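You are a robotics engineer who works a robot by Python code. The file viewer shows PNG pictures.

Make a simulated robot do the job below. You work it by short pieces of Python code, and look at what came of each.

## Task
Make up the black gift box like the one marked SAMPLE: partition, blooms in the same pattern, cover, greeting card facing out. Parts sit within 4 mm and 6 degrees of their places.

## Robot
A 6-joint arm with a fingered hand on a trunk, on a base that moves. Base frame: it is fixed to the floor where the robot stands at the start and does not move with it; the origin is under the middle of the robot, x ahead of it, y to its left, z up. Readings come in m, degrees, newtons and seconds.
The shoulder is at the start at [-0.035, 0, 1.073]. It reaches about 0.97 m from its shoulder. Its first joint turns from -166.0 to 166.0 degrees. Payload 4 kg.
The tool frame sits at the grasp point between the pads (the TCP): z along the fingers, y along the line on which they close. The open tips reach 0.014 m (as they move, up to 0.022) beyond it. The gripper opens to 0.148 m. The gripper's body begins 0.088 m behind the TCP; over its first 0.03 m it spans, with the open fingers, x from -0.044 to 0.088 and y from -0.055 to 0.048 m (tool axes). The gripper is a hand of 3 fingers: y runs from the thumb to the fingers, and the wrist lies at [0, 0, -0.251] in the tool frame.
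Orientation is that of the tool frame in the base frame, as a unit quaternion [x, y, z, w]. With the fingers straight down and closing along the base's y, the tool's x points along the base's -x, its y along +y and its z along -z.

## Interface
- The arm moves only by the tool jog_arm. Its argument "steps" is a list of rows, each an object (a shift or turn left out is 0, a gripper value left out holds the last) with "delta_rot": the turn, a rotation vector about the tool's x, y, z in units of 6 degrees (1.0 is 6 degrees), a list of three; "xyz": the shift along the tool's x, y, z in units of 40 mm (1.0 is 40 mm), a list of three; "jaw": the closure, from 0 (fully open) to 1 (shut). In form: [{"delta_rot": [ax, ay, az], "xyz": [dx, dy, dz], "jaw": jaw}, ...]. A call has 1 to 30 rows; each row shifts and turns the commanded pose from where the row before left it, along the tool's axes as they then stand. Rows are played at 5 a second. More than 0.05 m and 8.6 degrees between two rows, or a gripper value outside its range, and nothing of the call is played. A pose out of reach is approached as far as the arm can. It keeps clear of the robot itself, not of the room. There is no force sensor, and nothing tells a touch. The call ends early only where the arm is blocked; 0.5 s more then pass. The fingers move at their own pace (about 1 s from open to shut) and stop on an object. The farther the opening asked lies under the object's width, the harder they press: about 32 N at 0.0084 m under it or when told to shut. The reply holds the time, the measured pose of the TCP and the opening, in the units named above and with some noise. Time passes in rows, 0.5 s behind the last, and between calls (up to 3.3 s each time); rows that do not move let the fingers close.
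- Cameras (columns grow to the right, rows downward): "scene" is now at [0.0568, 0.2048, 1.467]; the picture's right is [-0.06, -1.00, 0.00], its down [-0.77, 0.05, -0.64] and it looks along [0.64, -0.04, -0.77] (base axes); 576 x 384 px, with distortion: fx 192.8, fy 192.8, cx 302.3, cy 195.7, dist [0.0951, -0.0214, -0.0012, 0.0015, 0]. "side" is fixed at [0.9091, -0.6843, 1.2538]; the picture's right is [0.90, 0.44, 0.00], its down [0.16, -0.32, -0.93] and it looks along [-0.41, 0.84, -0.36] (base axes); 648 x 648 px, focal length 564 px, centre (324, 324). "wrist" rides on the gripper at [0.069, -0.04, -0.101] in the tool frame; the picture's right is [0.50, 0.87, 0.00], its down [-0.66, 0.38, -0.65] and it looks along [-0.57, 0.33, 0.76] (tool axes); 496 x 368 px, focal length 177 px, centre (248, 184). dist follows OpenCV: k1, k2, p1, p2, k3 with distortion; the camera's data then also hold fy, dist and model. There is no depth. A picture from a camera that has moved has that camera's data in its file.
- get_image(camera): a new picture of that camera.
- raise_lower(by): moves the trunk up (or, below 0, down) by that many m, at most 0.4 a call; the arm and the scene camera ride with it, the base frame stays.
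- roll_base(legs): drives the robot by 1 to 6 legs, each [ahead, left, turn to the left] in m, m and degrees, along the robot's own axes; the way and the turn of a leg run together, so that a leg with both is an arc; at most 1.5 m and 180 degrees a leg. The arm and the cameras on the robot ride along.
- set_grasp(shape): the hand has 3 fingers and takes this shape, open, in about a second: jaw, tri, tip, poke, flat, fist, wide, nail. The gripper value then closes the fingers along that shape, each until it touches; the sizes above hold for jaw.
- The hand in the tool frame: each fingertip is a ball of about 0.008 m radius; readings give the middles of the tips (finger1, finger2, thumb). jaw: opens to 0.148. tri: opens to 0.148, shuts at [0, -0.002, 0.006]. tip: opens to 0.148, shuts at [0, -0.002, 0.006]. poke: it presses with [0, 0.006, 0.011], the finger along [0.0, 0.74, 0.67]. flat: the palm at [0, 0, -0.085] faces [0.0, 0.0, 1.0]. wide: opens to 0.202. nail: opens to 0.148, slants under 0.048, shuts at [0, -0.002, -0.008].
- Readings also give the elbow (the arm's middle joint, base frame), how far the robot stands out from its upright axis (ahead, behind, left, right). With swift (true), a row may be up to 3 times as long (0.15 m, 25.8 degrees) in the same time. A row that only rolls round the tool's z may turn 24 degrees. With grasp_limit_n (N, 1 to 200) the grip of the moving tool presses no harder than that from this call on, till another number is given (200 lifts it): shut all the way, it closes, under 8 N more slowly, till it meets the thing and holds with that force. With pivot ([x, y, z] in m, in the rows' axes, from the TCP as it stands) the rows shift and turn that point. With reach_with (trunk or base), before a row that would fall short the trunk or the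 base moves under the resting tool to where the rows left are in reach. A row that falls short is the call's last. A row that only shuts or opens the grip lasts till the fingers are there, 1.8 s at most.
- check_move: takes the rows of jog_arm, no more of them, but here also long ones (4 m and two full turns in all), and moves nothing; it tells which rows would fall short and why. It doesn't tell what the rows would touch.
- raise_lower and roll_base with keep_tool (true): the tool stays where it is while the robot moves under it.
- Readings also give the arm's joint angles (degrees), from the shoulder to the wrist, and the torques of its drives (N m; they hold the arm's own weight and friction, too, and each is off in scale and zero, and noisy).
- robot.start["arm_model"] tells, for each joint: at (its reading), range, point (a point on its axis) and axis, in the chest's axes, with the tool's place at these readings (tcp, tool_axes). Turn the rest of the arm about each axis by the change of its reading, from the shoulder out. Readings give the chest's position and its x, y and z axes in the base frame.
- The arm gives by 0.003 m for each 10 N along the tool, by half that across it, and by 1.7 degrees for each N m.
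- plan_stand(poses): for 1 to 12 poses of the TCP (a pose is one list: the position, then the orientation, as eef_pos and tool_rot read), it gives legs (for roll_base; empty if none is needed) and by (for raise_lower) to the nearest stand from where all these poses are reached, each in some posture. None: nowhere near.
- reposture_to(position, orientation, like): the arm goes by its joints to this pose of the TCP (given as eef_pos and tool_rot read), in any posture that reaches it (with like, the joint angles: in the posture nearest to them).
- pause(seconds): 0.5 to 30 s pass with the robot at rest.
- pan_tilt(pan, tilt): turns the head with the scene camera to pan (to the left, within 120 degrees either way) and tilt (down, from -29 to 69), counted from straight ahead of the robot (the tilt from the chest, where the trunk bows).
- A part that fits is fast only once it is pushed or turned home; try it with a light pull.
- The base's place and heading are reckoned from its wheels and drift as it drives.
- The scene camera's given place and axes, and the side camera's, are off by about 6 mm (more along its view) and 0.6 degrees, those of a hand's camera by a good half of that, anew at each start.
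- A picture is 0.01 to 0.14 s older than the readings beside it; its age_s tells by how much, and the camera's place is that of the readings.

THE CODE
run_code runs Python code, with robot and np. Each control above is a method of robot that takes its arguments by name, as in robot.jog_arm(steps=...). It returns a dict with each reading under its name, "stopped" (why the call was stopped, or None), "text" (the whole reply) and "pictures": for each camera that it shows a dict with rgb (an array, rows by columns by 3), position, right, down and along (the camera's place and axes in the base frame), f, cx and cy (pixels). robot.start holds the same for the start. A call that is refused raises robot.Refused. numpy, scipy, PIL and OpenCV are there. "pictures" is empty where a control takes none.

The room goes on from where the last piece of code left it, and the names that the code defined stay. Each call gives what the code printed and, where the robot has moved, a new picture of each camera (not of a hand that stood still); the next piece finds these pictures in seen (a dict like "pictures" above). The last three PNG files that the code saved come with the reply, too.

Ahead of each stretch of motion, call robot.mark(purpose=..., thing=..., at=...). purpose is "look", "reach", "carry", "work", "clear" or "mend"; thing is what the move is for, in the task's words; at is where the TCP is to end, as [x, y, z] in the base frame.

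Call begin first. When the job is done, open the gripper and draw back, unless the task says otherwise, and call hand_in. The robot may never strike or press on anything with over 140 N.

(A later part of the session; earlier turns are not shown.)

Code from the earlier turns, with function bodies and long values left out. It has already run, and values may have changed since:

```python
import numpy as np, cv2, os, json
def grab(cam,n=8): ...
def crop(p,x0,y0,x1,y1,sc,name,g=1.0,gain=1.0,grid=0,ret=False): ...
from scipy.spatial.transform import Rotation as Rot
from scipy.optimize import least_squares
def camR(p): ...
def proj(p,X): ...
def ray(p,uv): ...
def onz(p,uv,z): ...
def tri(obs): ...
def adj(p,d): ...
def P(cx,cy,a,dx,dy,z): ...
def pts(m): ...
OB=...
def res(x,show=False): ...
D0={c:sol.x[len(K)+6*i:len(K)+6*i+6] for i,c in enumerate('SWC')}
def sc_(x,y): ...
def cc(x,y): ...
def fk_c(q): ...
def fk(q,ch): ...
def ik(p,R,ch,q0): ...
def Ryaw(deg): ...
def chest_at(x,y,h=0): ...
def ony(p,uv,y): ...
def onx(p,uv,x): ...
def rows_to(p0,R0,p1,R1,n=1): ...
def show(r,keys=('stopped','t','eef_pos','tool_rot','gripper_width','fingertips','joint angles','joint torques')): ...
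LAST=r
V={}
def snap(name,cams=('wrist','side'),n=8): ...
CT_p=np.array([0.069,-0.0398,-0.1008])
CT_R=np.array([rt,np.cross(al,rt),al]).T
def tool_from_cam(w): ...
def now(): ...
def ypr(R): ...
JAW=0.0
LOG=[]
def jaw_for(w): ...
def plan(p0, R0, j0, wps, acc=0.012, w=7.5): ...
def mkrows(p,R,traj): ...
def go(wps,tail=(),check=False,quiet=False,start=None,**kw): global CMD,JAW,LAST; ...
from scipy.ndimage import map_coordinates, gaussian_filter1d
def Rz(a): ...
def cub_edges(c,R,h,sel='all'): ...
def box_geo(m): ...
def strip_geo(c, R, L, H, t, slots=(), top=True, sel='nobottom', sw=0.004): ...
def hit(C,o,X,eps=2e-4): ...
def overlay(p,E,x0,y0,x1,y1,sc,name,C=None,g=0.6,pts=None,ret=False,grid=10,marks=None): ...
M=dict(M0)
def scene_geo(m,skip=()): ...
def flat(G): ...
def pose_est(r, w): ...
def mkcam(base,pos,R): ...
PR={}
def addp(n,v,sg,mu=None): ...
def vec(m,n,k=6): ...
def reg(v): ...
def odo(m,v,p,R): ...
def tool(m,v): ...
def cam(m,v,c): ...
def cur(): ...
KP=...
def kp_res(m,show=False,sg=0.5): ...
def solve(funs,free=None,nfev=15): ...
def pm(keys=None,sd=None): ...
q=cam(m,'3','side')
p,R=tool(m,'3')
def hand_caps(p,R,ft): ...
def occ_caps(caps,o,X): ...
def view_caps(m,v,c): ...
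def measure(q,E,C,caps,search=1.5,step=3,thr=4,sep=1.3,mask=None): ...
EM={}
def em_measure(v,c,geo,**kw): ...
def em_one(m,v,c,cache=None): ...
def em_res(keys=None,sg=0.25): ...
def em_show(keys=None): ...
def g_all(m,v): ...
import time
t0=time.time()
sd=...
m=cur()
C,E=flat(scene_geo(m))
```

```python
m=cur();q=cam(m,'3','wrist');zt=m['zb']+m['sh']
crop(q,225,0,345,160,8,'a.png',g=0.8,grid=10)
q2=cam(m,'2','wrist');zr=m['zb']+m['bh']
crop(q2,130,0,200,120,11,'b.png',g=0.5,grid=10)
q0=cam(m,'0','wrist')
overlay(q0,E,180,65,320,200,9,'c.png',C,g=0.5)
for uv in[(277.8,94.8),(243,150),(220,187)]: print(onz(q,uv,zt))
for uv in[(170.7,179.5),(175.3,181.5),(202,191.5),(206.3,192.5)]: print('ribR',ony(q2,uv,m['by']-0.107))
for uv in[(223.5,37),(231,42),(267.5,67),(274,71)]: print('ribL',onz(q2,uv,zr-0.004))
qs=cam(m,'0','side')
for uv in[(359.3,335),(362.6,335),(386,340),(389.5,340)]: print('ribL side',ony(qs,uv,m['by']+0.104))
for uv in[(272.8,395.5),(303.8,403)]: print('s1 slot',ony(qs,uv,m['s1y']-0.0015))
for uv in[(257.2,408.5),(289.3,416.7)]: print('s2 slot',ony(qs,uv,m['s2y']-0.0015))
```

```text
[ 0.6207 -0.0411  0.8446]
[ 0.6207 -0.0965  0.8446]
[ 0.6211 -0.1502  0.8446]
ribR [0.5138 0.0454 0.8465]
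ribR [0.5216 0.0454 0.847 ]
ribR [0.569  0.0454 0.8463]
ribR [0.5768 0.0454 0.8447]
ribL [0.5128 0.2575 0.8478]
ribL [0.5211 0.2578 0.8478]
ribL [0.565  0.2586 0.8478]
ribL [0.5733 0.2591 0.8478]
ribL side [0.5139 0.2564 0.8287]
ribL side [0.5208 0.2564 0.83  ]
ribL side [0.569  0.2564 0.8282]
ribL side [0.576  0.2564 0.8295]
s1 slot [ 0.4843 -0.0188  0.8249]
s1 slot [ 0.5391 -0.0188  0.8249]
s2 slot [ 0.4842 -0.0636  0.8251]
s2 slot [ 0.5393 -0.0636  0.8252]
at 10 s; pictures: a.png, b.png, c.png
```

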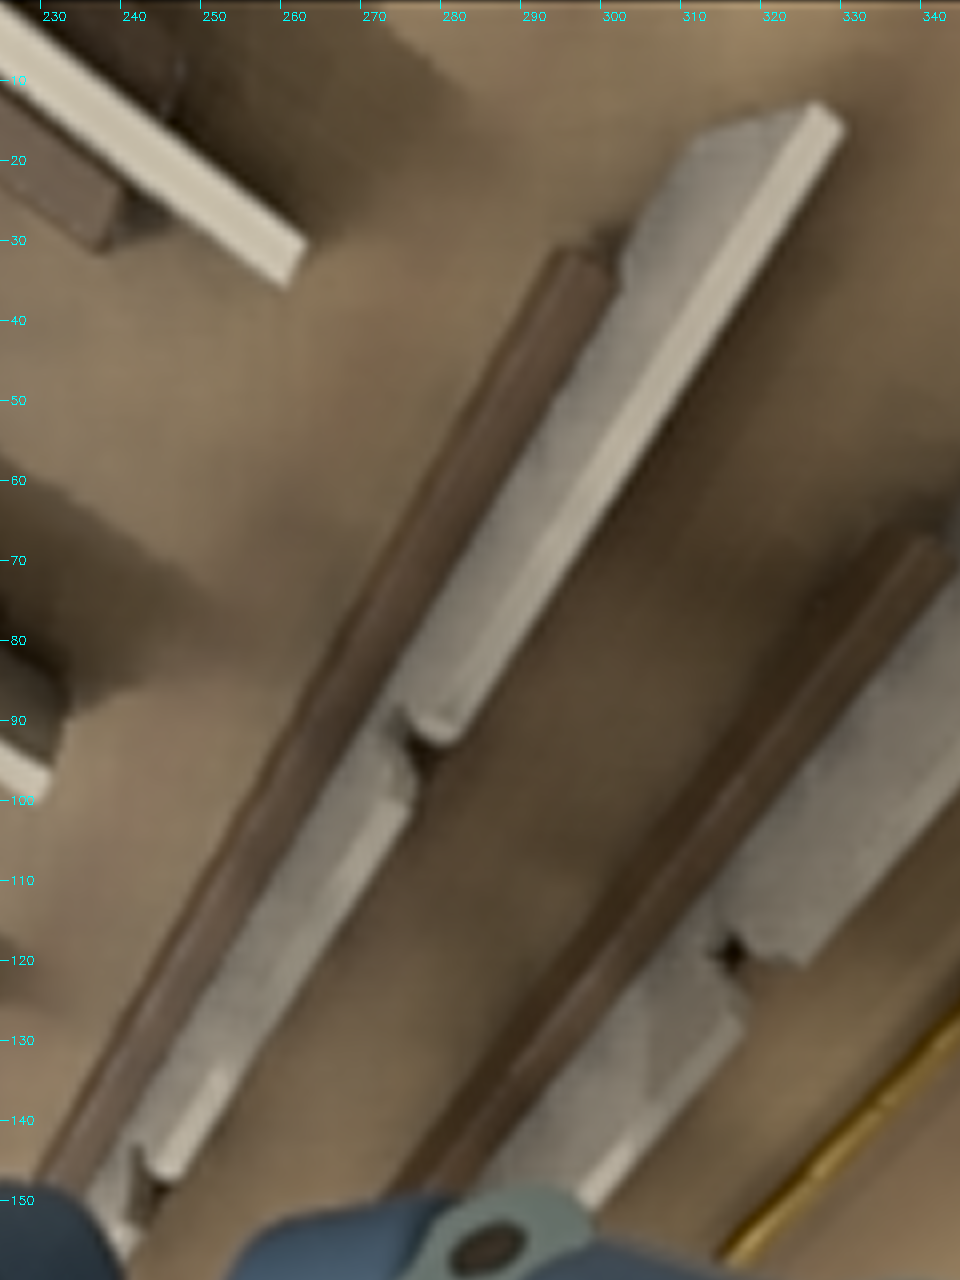

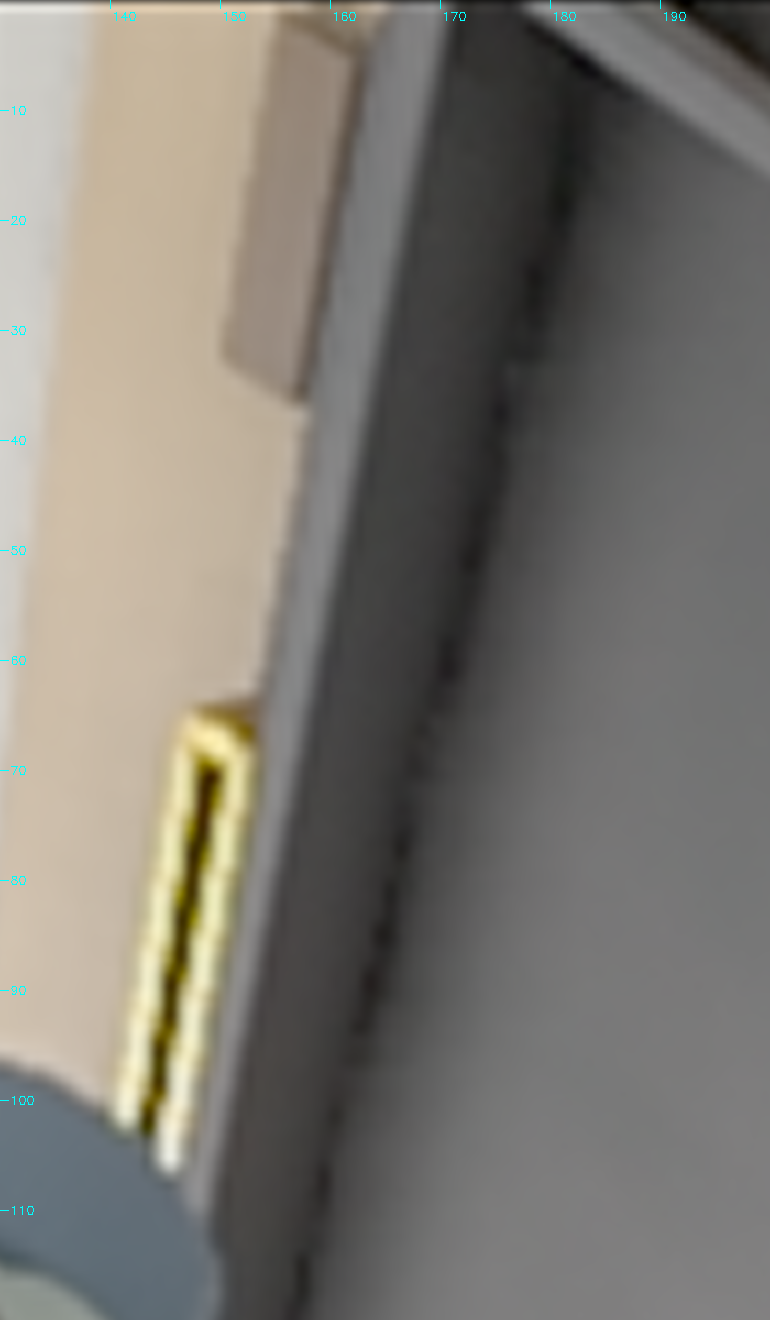

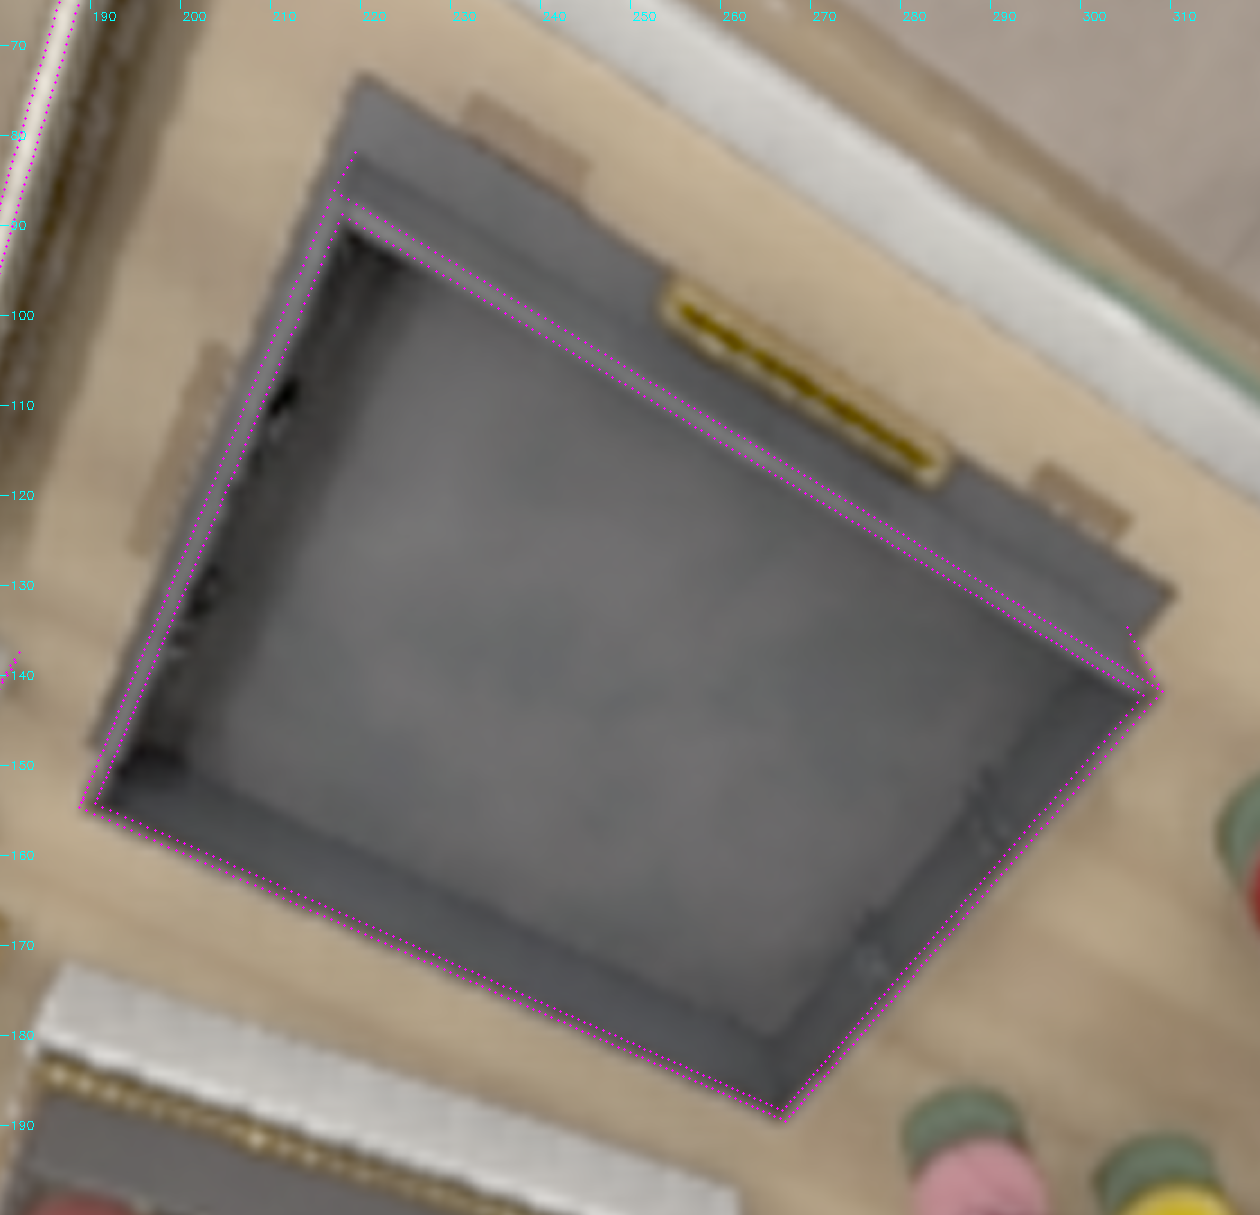

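```python
def line_res(m):
    q=cam(m,'2','wrist');R=Rz(m['ba']);c=np.array([m['bx'],m['by'],m['zb']+m['bh']])
    a,b=proj(q,[c+R@[-m['bw']/2+m['bt'],y,0] for y in(-0.1,0.1)]);t=(b-a)/np.linalg.norm(b-a);n=np.array([-t[1],t[0]])
    return (np.array([(170.3,2),(160.2,57),(150.2,107)])-a)@n/0.2
KP[('0','side')].pop('l1tR',None)
em_measure('2','wrist',g_all,search=1.0,mask=lambda u:(u[:,0]<177)&(u[:,1]<170)|((u[:,1]>170)&(u[:,1]<207)&(u[:,0]<225)))
sd=solve([lambda m:kp_res(m,sg=0.8),em_res(),lambda m:line_res(m)*0.3],nfev=8)
sd=solve([lambda m:kp_res(m,sg=0.8),em_res(),line_res],nfev=8);print(line_res(cur()))
for it in range(2):
    for v,c in[('0','side'),('0','wrist'),('1','wrist'),('2','wrist'),('3','wrist'),('0','scene')]: em_measure(v,c,g_all,search=1.0)
    sd=solve([lambda m:kp_res(m,sg=0.8),em_res()],nfev=6);em_show()
pm(sd=sd)
m=cur();C,E=flat(scene_geo(m))
for v in V: print(v,vec(m,'v%s_'%v)*1000)
overlay(cam(m,'2','wrist'),E,125,0,330,280,5,'b.png',C,pts=EM[('2','wrist')][1][:,2:4])
q=cam(m,'3','wrist');p,R=tool(m,'3');print(p,ypr(R))
ft=p+np.array(V['3']['r']['fingertips'])@R.T
def sph_outline(q,c,r,n=40):
    d=c-q['position'];L=np.linalg.norm(d);d/=L;a=np.cross(d,[0.3,0.2,1]);a/=np.linalg.norm(a);b=np.cross(d,a);t=np.linspace(0,2*np.pi,n,endpoint=False)
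    return proj(q,c-d*r*r/L+r*np.sqrt(1-r*r/L/L)*(np.cos(t)[:,None]*a+np.sin(t)[:,None]*b))
overlay(q,[],200,135,300,215,12,'a.png',pts=np.concatenate([sph_outline(q,c,0.008) for c in ft]))
q=cam(m,'3','side')
overlay(q,[],295,365,365,420,16,'c.png',pts=np.concatenate([sph_outline(q,c,0.008) for c in ft]))
```

```text
[-4.438   0.2672  0.5341]
0 side 335 mad 0.10 rms 0.21 | 0 wrist 351 mad 0.10 rms 0.20 | 1 wrist 91 mad 0.11 rms 0.15 | 2 wrist 301 mad 0.15 rms 0.23 | 3 wrist 585 mad 0.08 rms 0.16 | 1 scene 7 mad 0.06 rms 0.17 | 0 scene 6 mad 0.06 rms 0.36 | 
0 side 327 mad 0.10 rms 0.21 | 0 wrist 351 mad 0.10 rms 0.19 | 1 wrist 91 mad 0.17 rms 0.20 | 2 wrist 318 mad 0.21 rms 0.24 | 3 wrist 585 mad 0.09 rms 0.16 | 1 scene 7 mad 0.10 rms 0.18 | 0 scene 6 mad 0.06 rms 0.35 | 
zb=0.8118(1.1) bx=0.5452(0.5) by=0.1529(0.5) ba=0.3479(2.1) bl=0.2230(0.5) bw=0.1687(0.4) bh=0.0408(0.5) s1x=0.5116(0.7) s1y=-0.0170(0.6) s1a=0.4591(2.7) s2x=0.5117(0.7) s2y=-0.0618(0.7) s2a=0.4325(2.4) s3x=0.5121(0.8) s3y=-0.1068(0.8) s3a=0.4828(2.4) sl=0.1583(0.4) sh=0.0320(0.4) l1x=0.6217(0.8) l1y=-0.0958(0.8) l1a=0.3284(2.2) l2x=0.6666(0.8) l2y=-0.0954(0.8) l2a=0.3784(2.2) ll=0.2138(0.6) lh=0.0321(0.6) kx=0.4825(0.9) ky=-0.1717(0.9) ka=0.3169(2.7) kl=0.0678(0.3) kh=0.0483(0.5) cx=0.7967(1.0) cy=-0.0813(1.0) ca=0.0209(3.1) cl=0.2301(0.9) cw=0.1747(0.8) ch=0.0692(0.6) bt=0.0034(0.1) bf=0.0030(0.5) st=0.0034(0.0) kt=0.0021(0.1) W0=-0.0007(0.7) S0=-0.0005(2.0) C0=-0.0021(2.2) W1=-0.0003(0.8) S1=0.0036(1.8) C1=0.0003(2.6) W2=-0.0007(0.8) S2=0.0050(2.1) C2=-0.0116(2.2) W3=0.0048(1.4) S3=-0.0045(1.8) C3=0.0011(3.6) W4=-0.0011(1.7) S4=-0.0103(1.9) C4=0.0032(3.0) W5=-0.0055(1.9) S5=0.0035(1.4) C5=-0.0006(2.8) O0=-0.0032(0.9) O1=-0.0037(0.8) O2=0.0008(1.6)
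0 [ 0.0506 -0.1087  0.2755 -0.2697 -0.1277  0.286 ]
1 [ 0.0045 -0.0577  0.0317 -0.1141 -0.0127 -0.031 ]
2 [ 0.2582 -0.1962 -0.4467 -0.1739 -0.6378 -0.5181]
3 [-0.2233  0.3491  0.0742  0.4221  0.6187  0.4378]
[ 0.624  -0.0893  0.891 ] [  0.0027   0.21   -90.0697]
at 10 s; pictures: b.png, a.png, c.png
```

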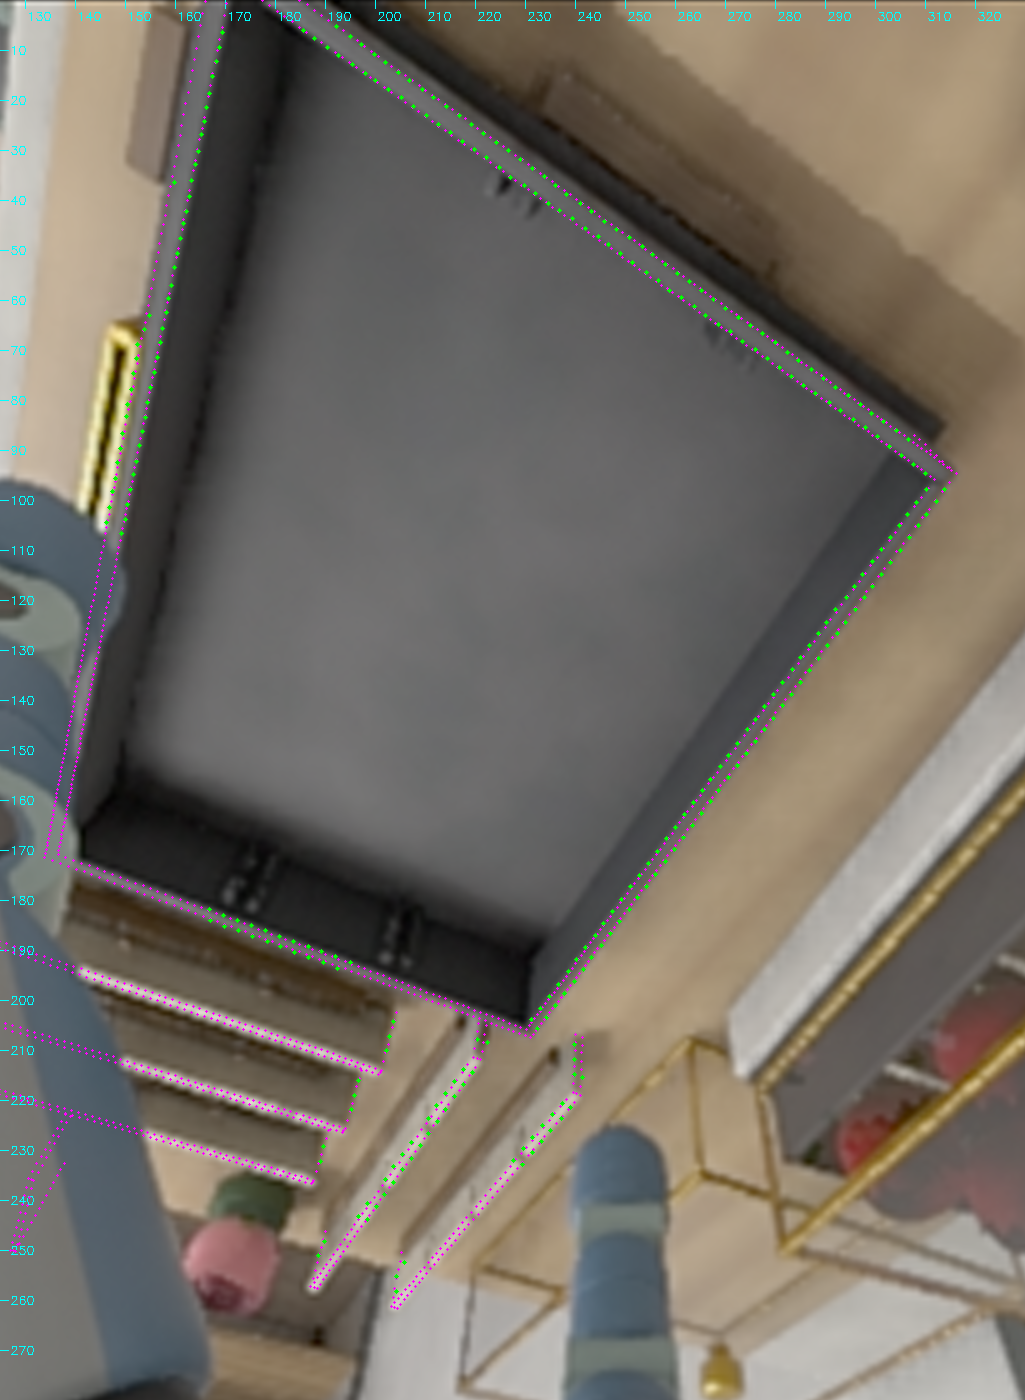

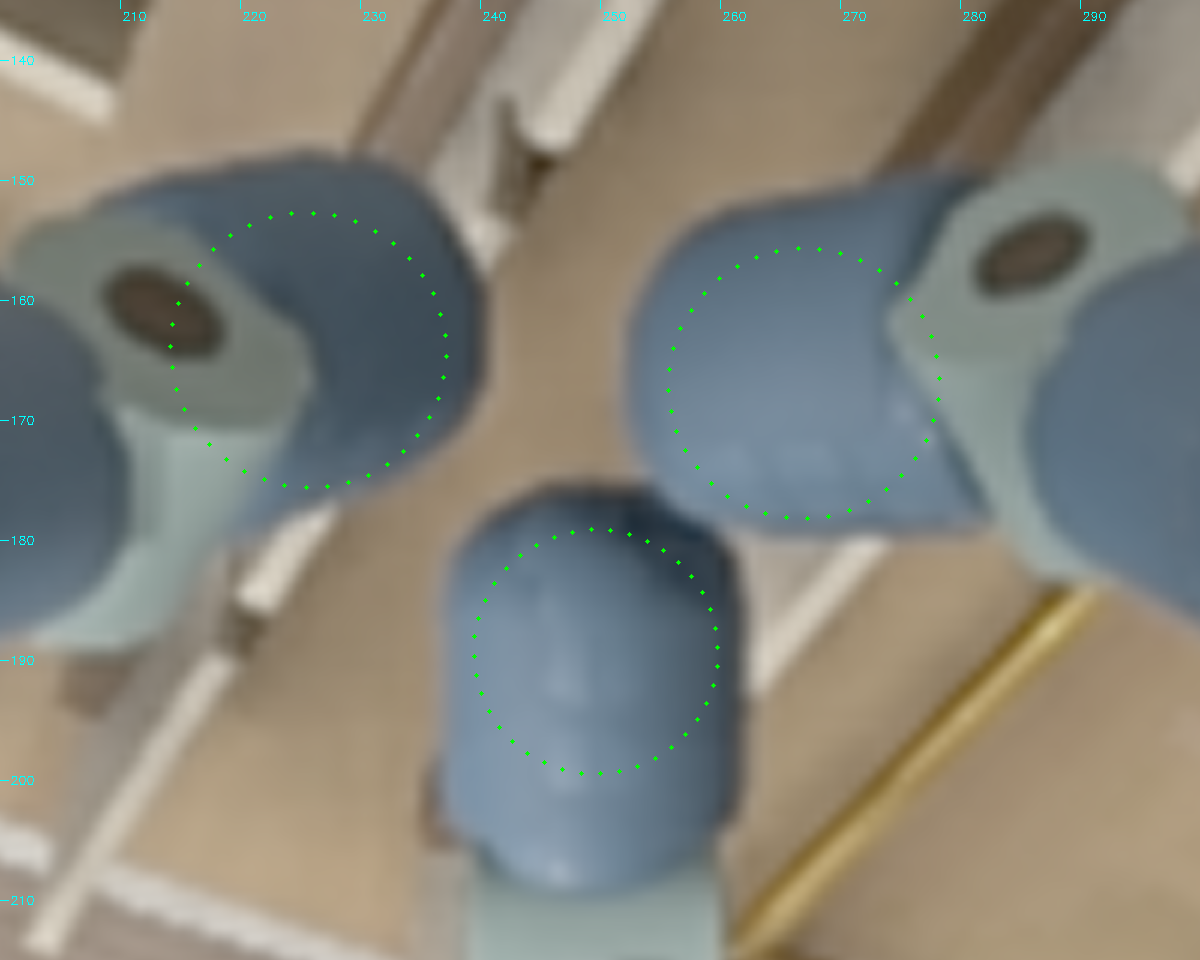

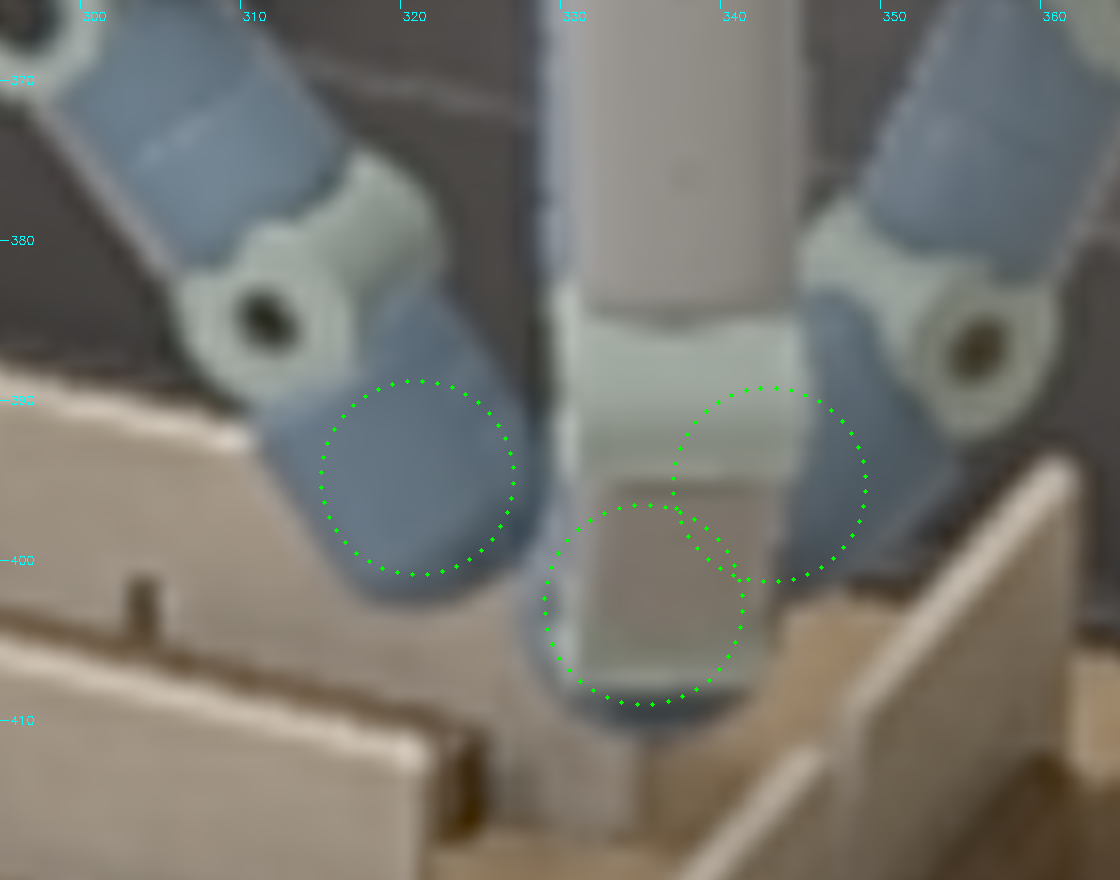

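```python
CMD=tool(cur(),'3')
def go(wps,tail=(),check=False,quiet=False,**kw):
    global JAW,LAST,CMD
    p,R=CMD
    traj=plan(p,R,JAW,wps) if wps else []
    e=traj[-1] if traj else (p,R,JAW)
    traj+=[(e[0],e[1],j) for j in tail]
    rows=mkrows(p,R,traj)
    if check: print(len(rows),robot.check_move(steps=rows[:30])['text']); return traj
    for i in range(0,len(rows),30):
        LAST=robot.jog_arm(steps=rows[i:i+30],**kw)
        if LAST['stopped']: print('STOPPED',LAST['stopped']);break
    JAW=traj[-1][2];CMD=traj[-1][:2]
    pm_,Rm=pose_est(LAST,robot.get_image(camera='wrist')['pictures']['wrist']);LOG.append(({k:v for k,v in LAST.items() if k not in('pictures','text')},pm_,Rm,CMD,JAW))
    if not quiet: print(len(rows),'rows t',LAST['t'],'tcp',pm_,'err',np.round((pm_-CMD[0])*1000,1),'rerr',np.round(np.degrees(Rot.from_matrix(Rm@CMD[1].T).as_rotvec()),2),'jaw',round(JAW,3),'w',LAST['gripper_width'],LAST['fingertips'],'q',LAST['joint angles'],'tq',LAST['joint torques'])
    if LAST['stopped']: raise RuntimeError('stopped: %s'%LAST['stopped'])
    return LAST
m=cur();Rg=Ryaw(-90+0.35)
pg=np.array([m['l1x'],m['l1y'],0.838])+Rg@[0,0.0045,0]
robot.mark(purpose='reach',thing='long partition strip',at=pg.tolist())
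go([dict(p=pg+[0,0,0.025],R=Rg,jaw=0.72,v=0.015,b=0.01),dict(p=pg,v=0.012)])
snap('4');reg('4');m=cur()
overlay(cam(m,'4','wrist'),flat(scene_geo(m,('box',)))[1],150,0,420,240,5,'a.png',C)
crop(V['4']['side'],280,380,400,500,8,'b.png',g=0.7,grid=10)
```

```text
6 rows t 11.2 tcp [ 0.6264 -0.0965  0.8379] err [ 0.1 -0.7 -0.1] rerr [-0.32 -0.    0.04] jaw 0.72 w 0.0408 [[0.0249, 0.0143, 0.0063], [-0.0247, 0.0137, 0.0058], [-0.0002, -0.0277, 0.0059]] q [36.9, 38.8, 0.0, 87.6, 7.8, 45.9, -42.7] tq [1.88, -21.0, -0.24, -5.77, 0.12, -0.02, 0.08]
at 11 s; pictures: scene, wrist, side, a.png, b.png
```

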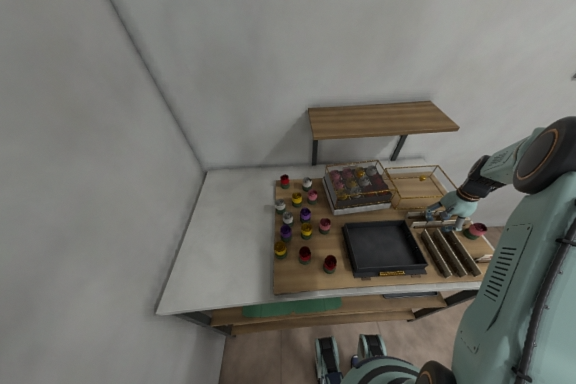

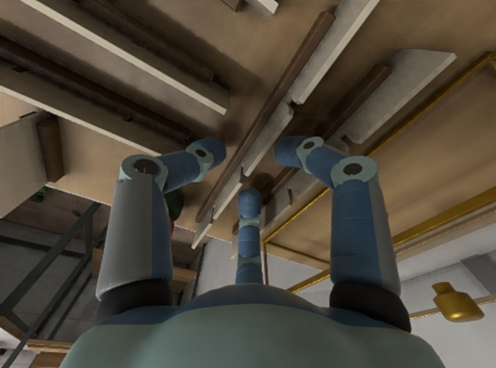

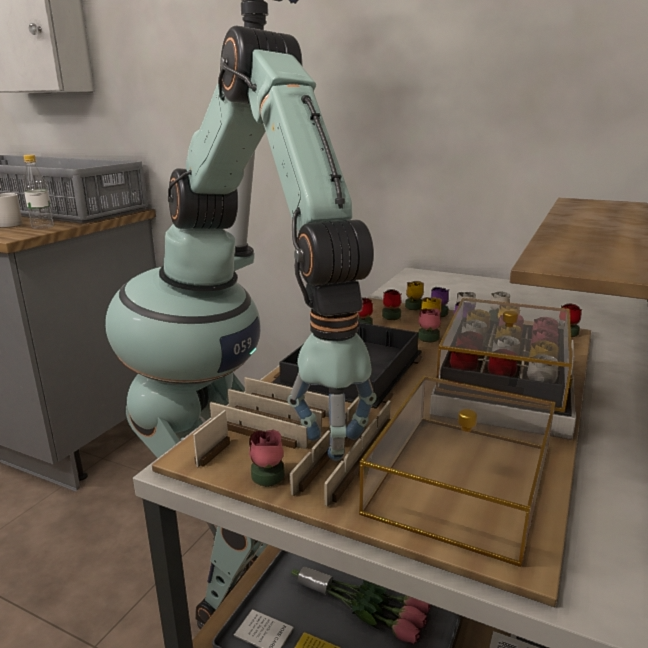

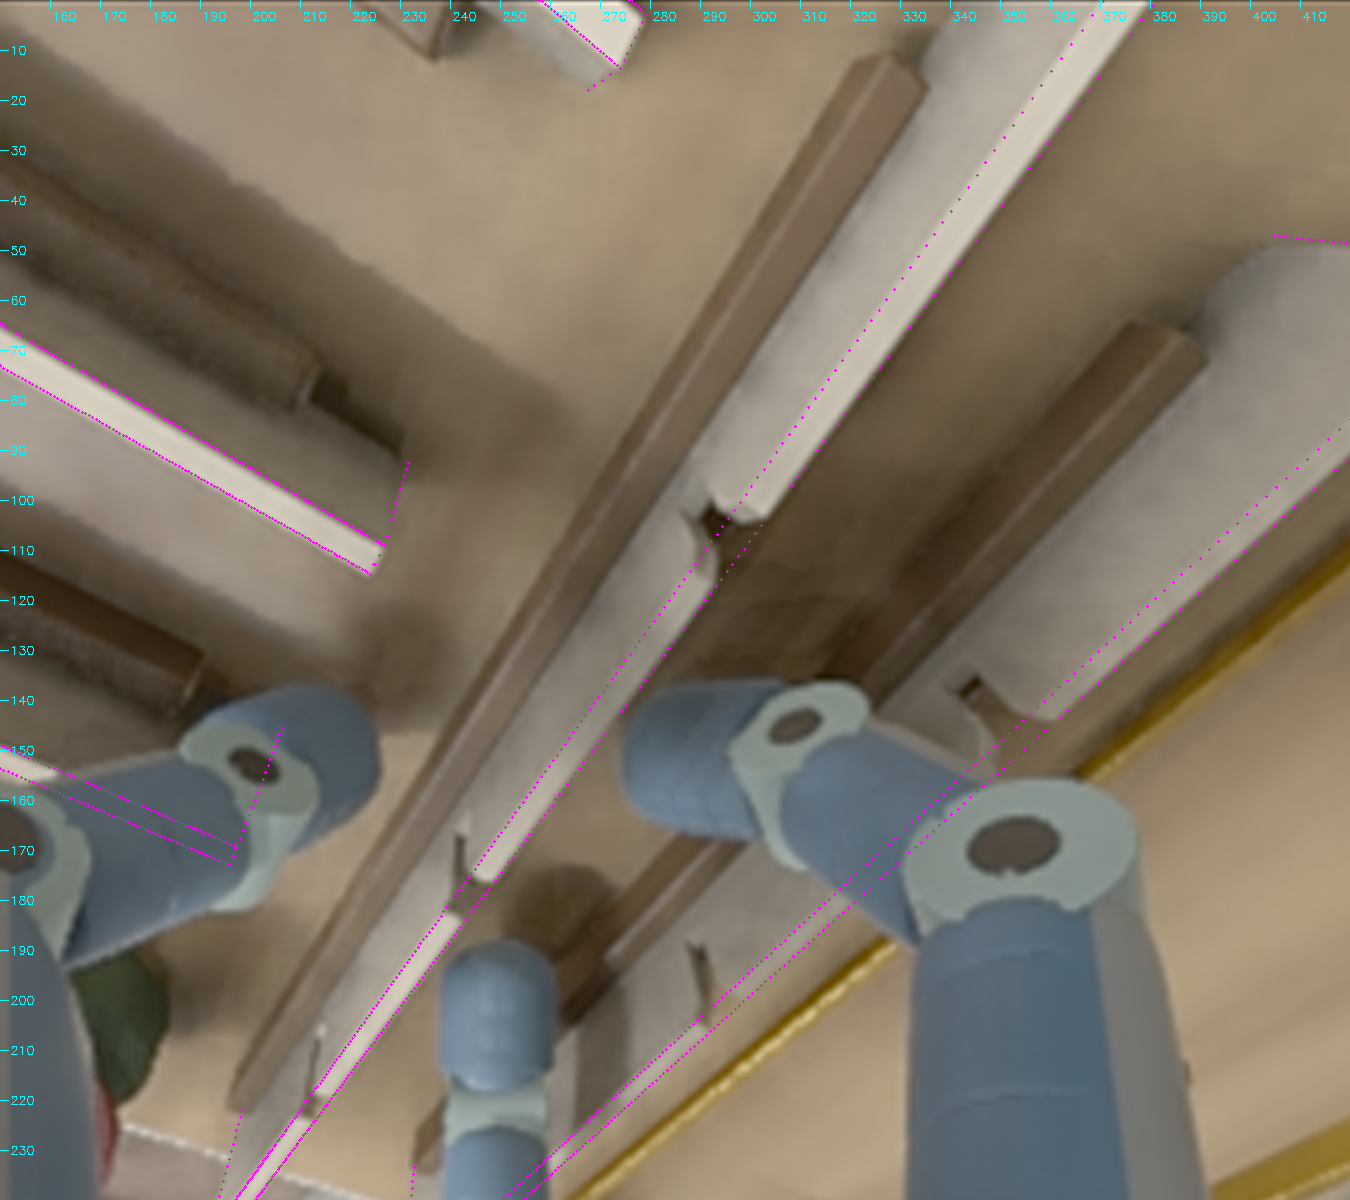

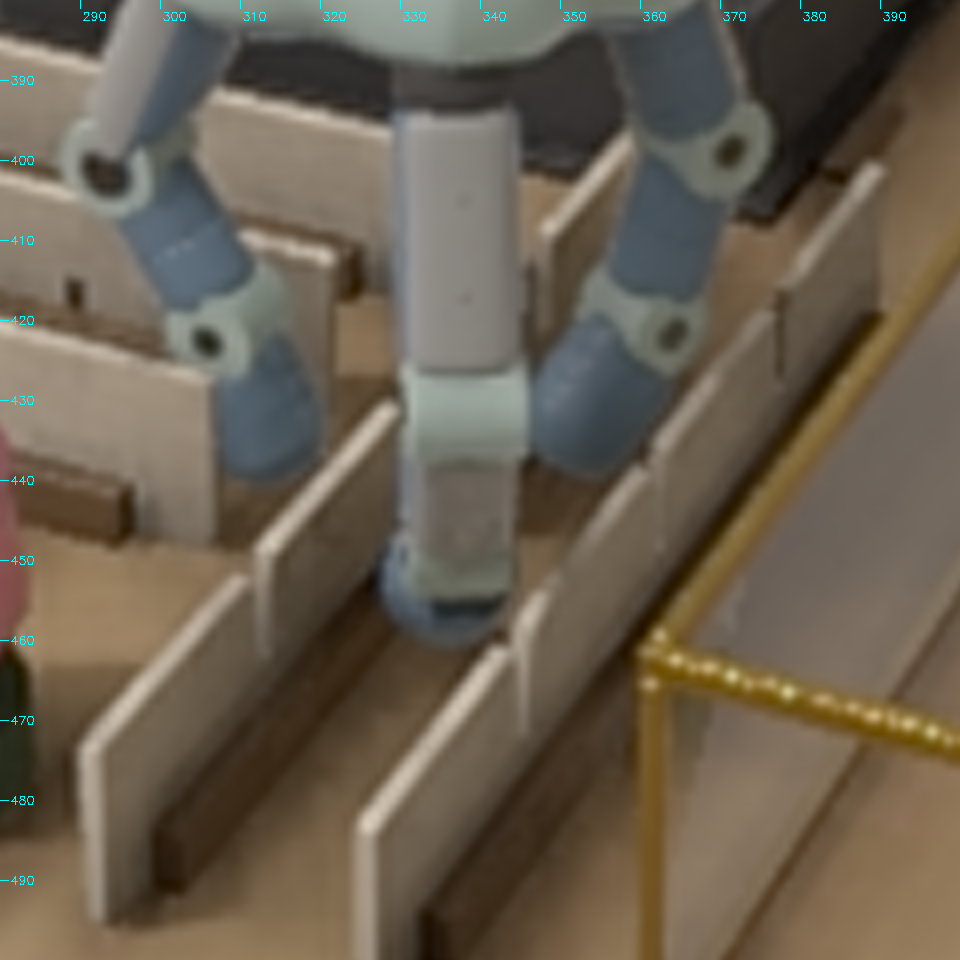

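```python
robot.mark(purpose='reach',thing='long partition strip',at=pg.tolist())
go([],tail=[1.0],grasp_limit_n=16)
snap('5');reg('5');m=cur()
overlay(cam(m,'5','wrist'),flat(scene_geo(m,('box',)))[1],150,0,420,260,5,'a.png',C)
overlay(cam(m,'5','side'),flat(scene_geo(m,('box',)))[1],280,380,400,500,8,'b.png',C)
```

```text
1 rows t 12.9 tcp [ 0.6267 -0.0965  0.8378] err [ 0.5 -0.7 -0.2] rerr [-0.33 -0.02  0.04] jaw 1.0 w 0.0072 [[0.0088, 0.0071, 0.0068], [-0.0135, 0.0073, 0.0065], [-0.0001, -0.0135, 0.0063]] q [36.9, 38.8, 0.0, 87.6, 7.8, 45.9, -42.7] tq [2.5, -20.12, 0.12, -5.32, -0.12, 0.22, -0.03]
at 13 s; pictures: scene, wrist, side, a.png, b.png
```

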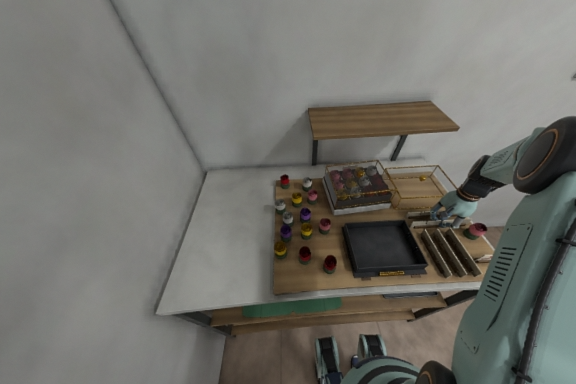

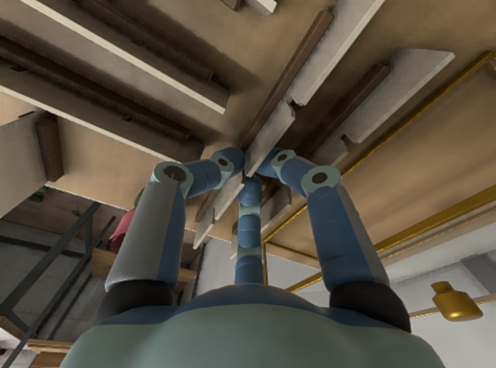

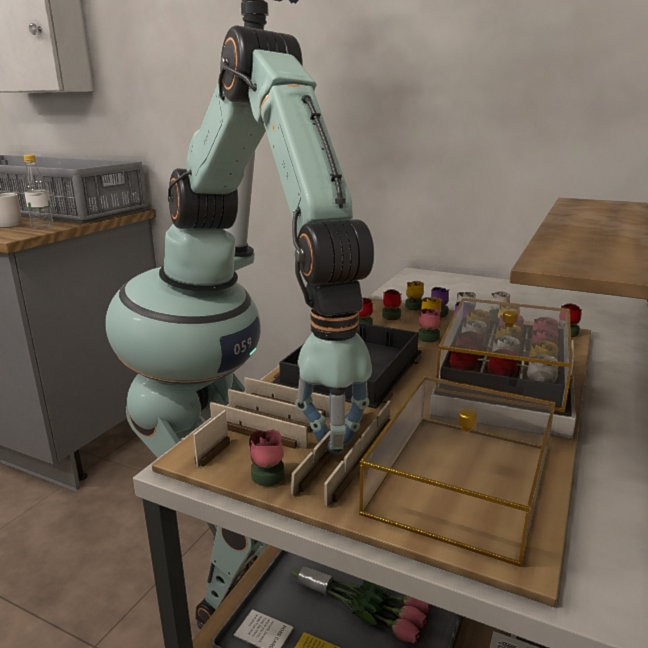

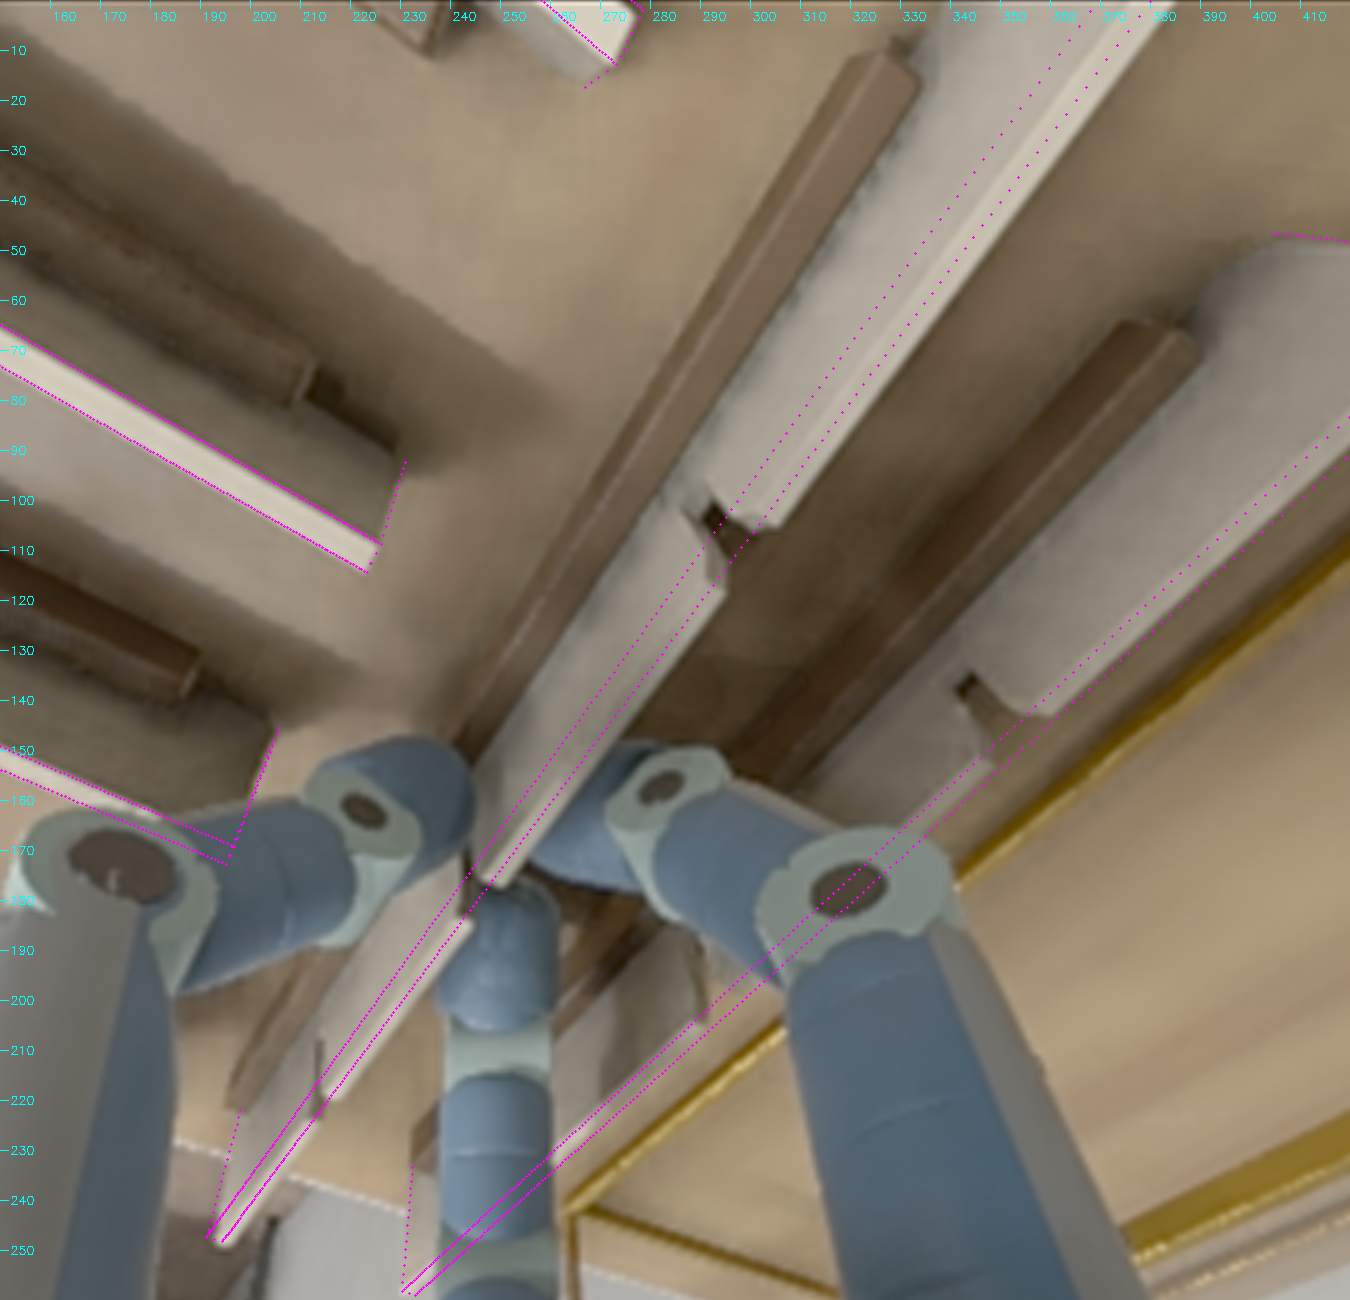

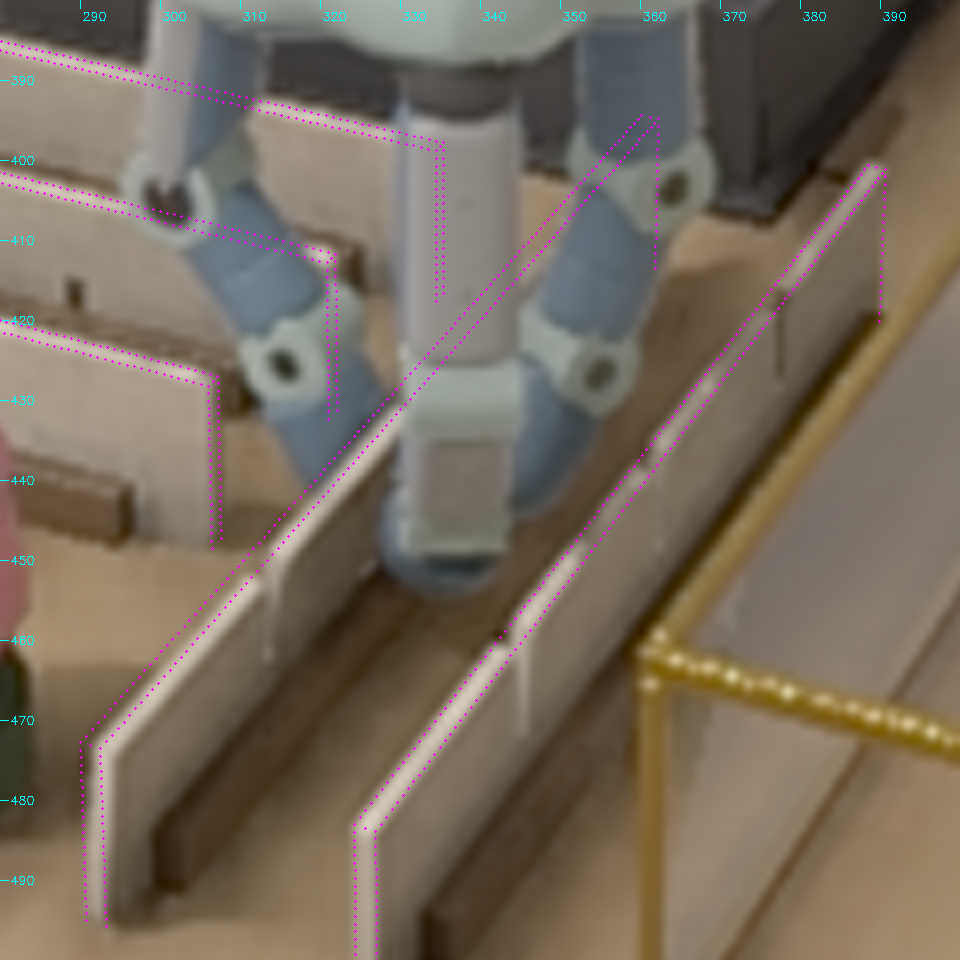

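```python
m=cur();RB=Rz(m['ba'])
def boxpt(dx,dy,z): 
    m=cur();return np.array([m['bx'],m['by'],0])+Rz(m['ba'])@[dx,dy,z]
ph=boxpt(0.0275+0.0031,0,0.889)
robot.mark(purpose='carry',thing='long partition strip',at=ph.tolist())
go([dict(p=CMD[0]+[0,0,0.02],v=0.01,b=0.005),dict(p=CMD[0]+[0,0,0.066],v=0.025,b=0.03),dict(p=ph+[0,-0.02,0.014],v=0.04,b=0.02),dict(p=ph,v=0.015)])
snap('6',('wrist','side','scene'));reg('6');m=cur()
overlay(cam(m,'6','wrist'),scene_geo(m)['box'][1],60,0,460,290,3.5,'a.png',C,grid=20)
overlay(cam(m,'6','side'),scene_geo(m)['box'][1],270,270,430,410,8,'b.png',C)
```

```text
14 rows t 16.1 tcp [0.5765 0.1516 0.8879] err [ 0.6 -1.5 -1.1] rerr [-0.34 -0.    0.  ] jaw 1.0 w 0.0008 [[0.0036, 0.0019, 0.0046], [-0.0066, 0.0016, 0.0041], [0.0, -0.0064, 0.0056]] q [13.1, 14.7, 0.0, 120.4, 3.2, 35.3, -16.2] tq [1.39, -14.5, 0.08, -4.83, 0.06, 0.05, -0.04]
at 16 s; pictures: scene, wrist, side, a.png, b.png
```

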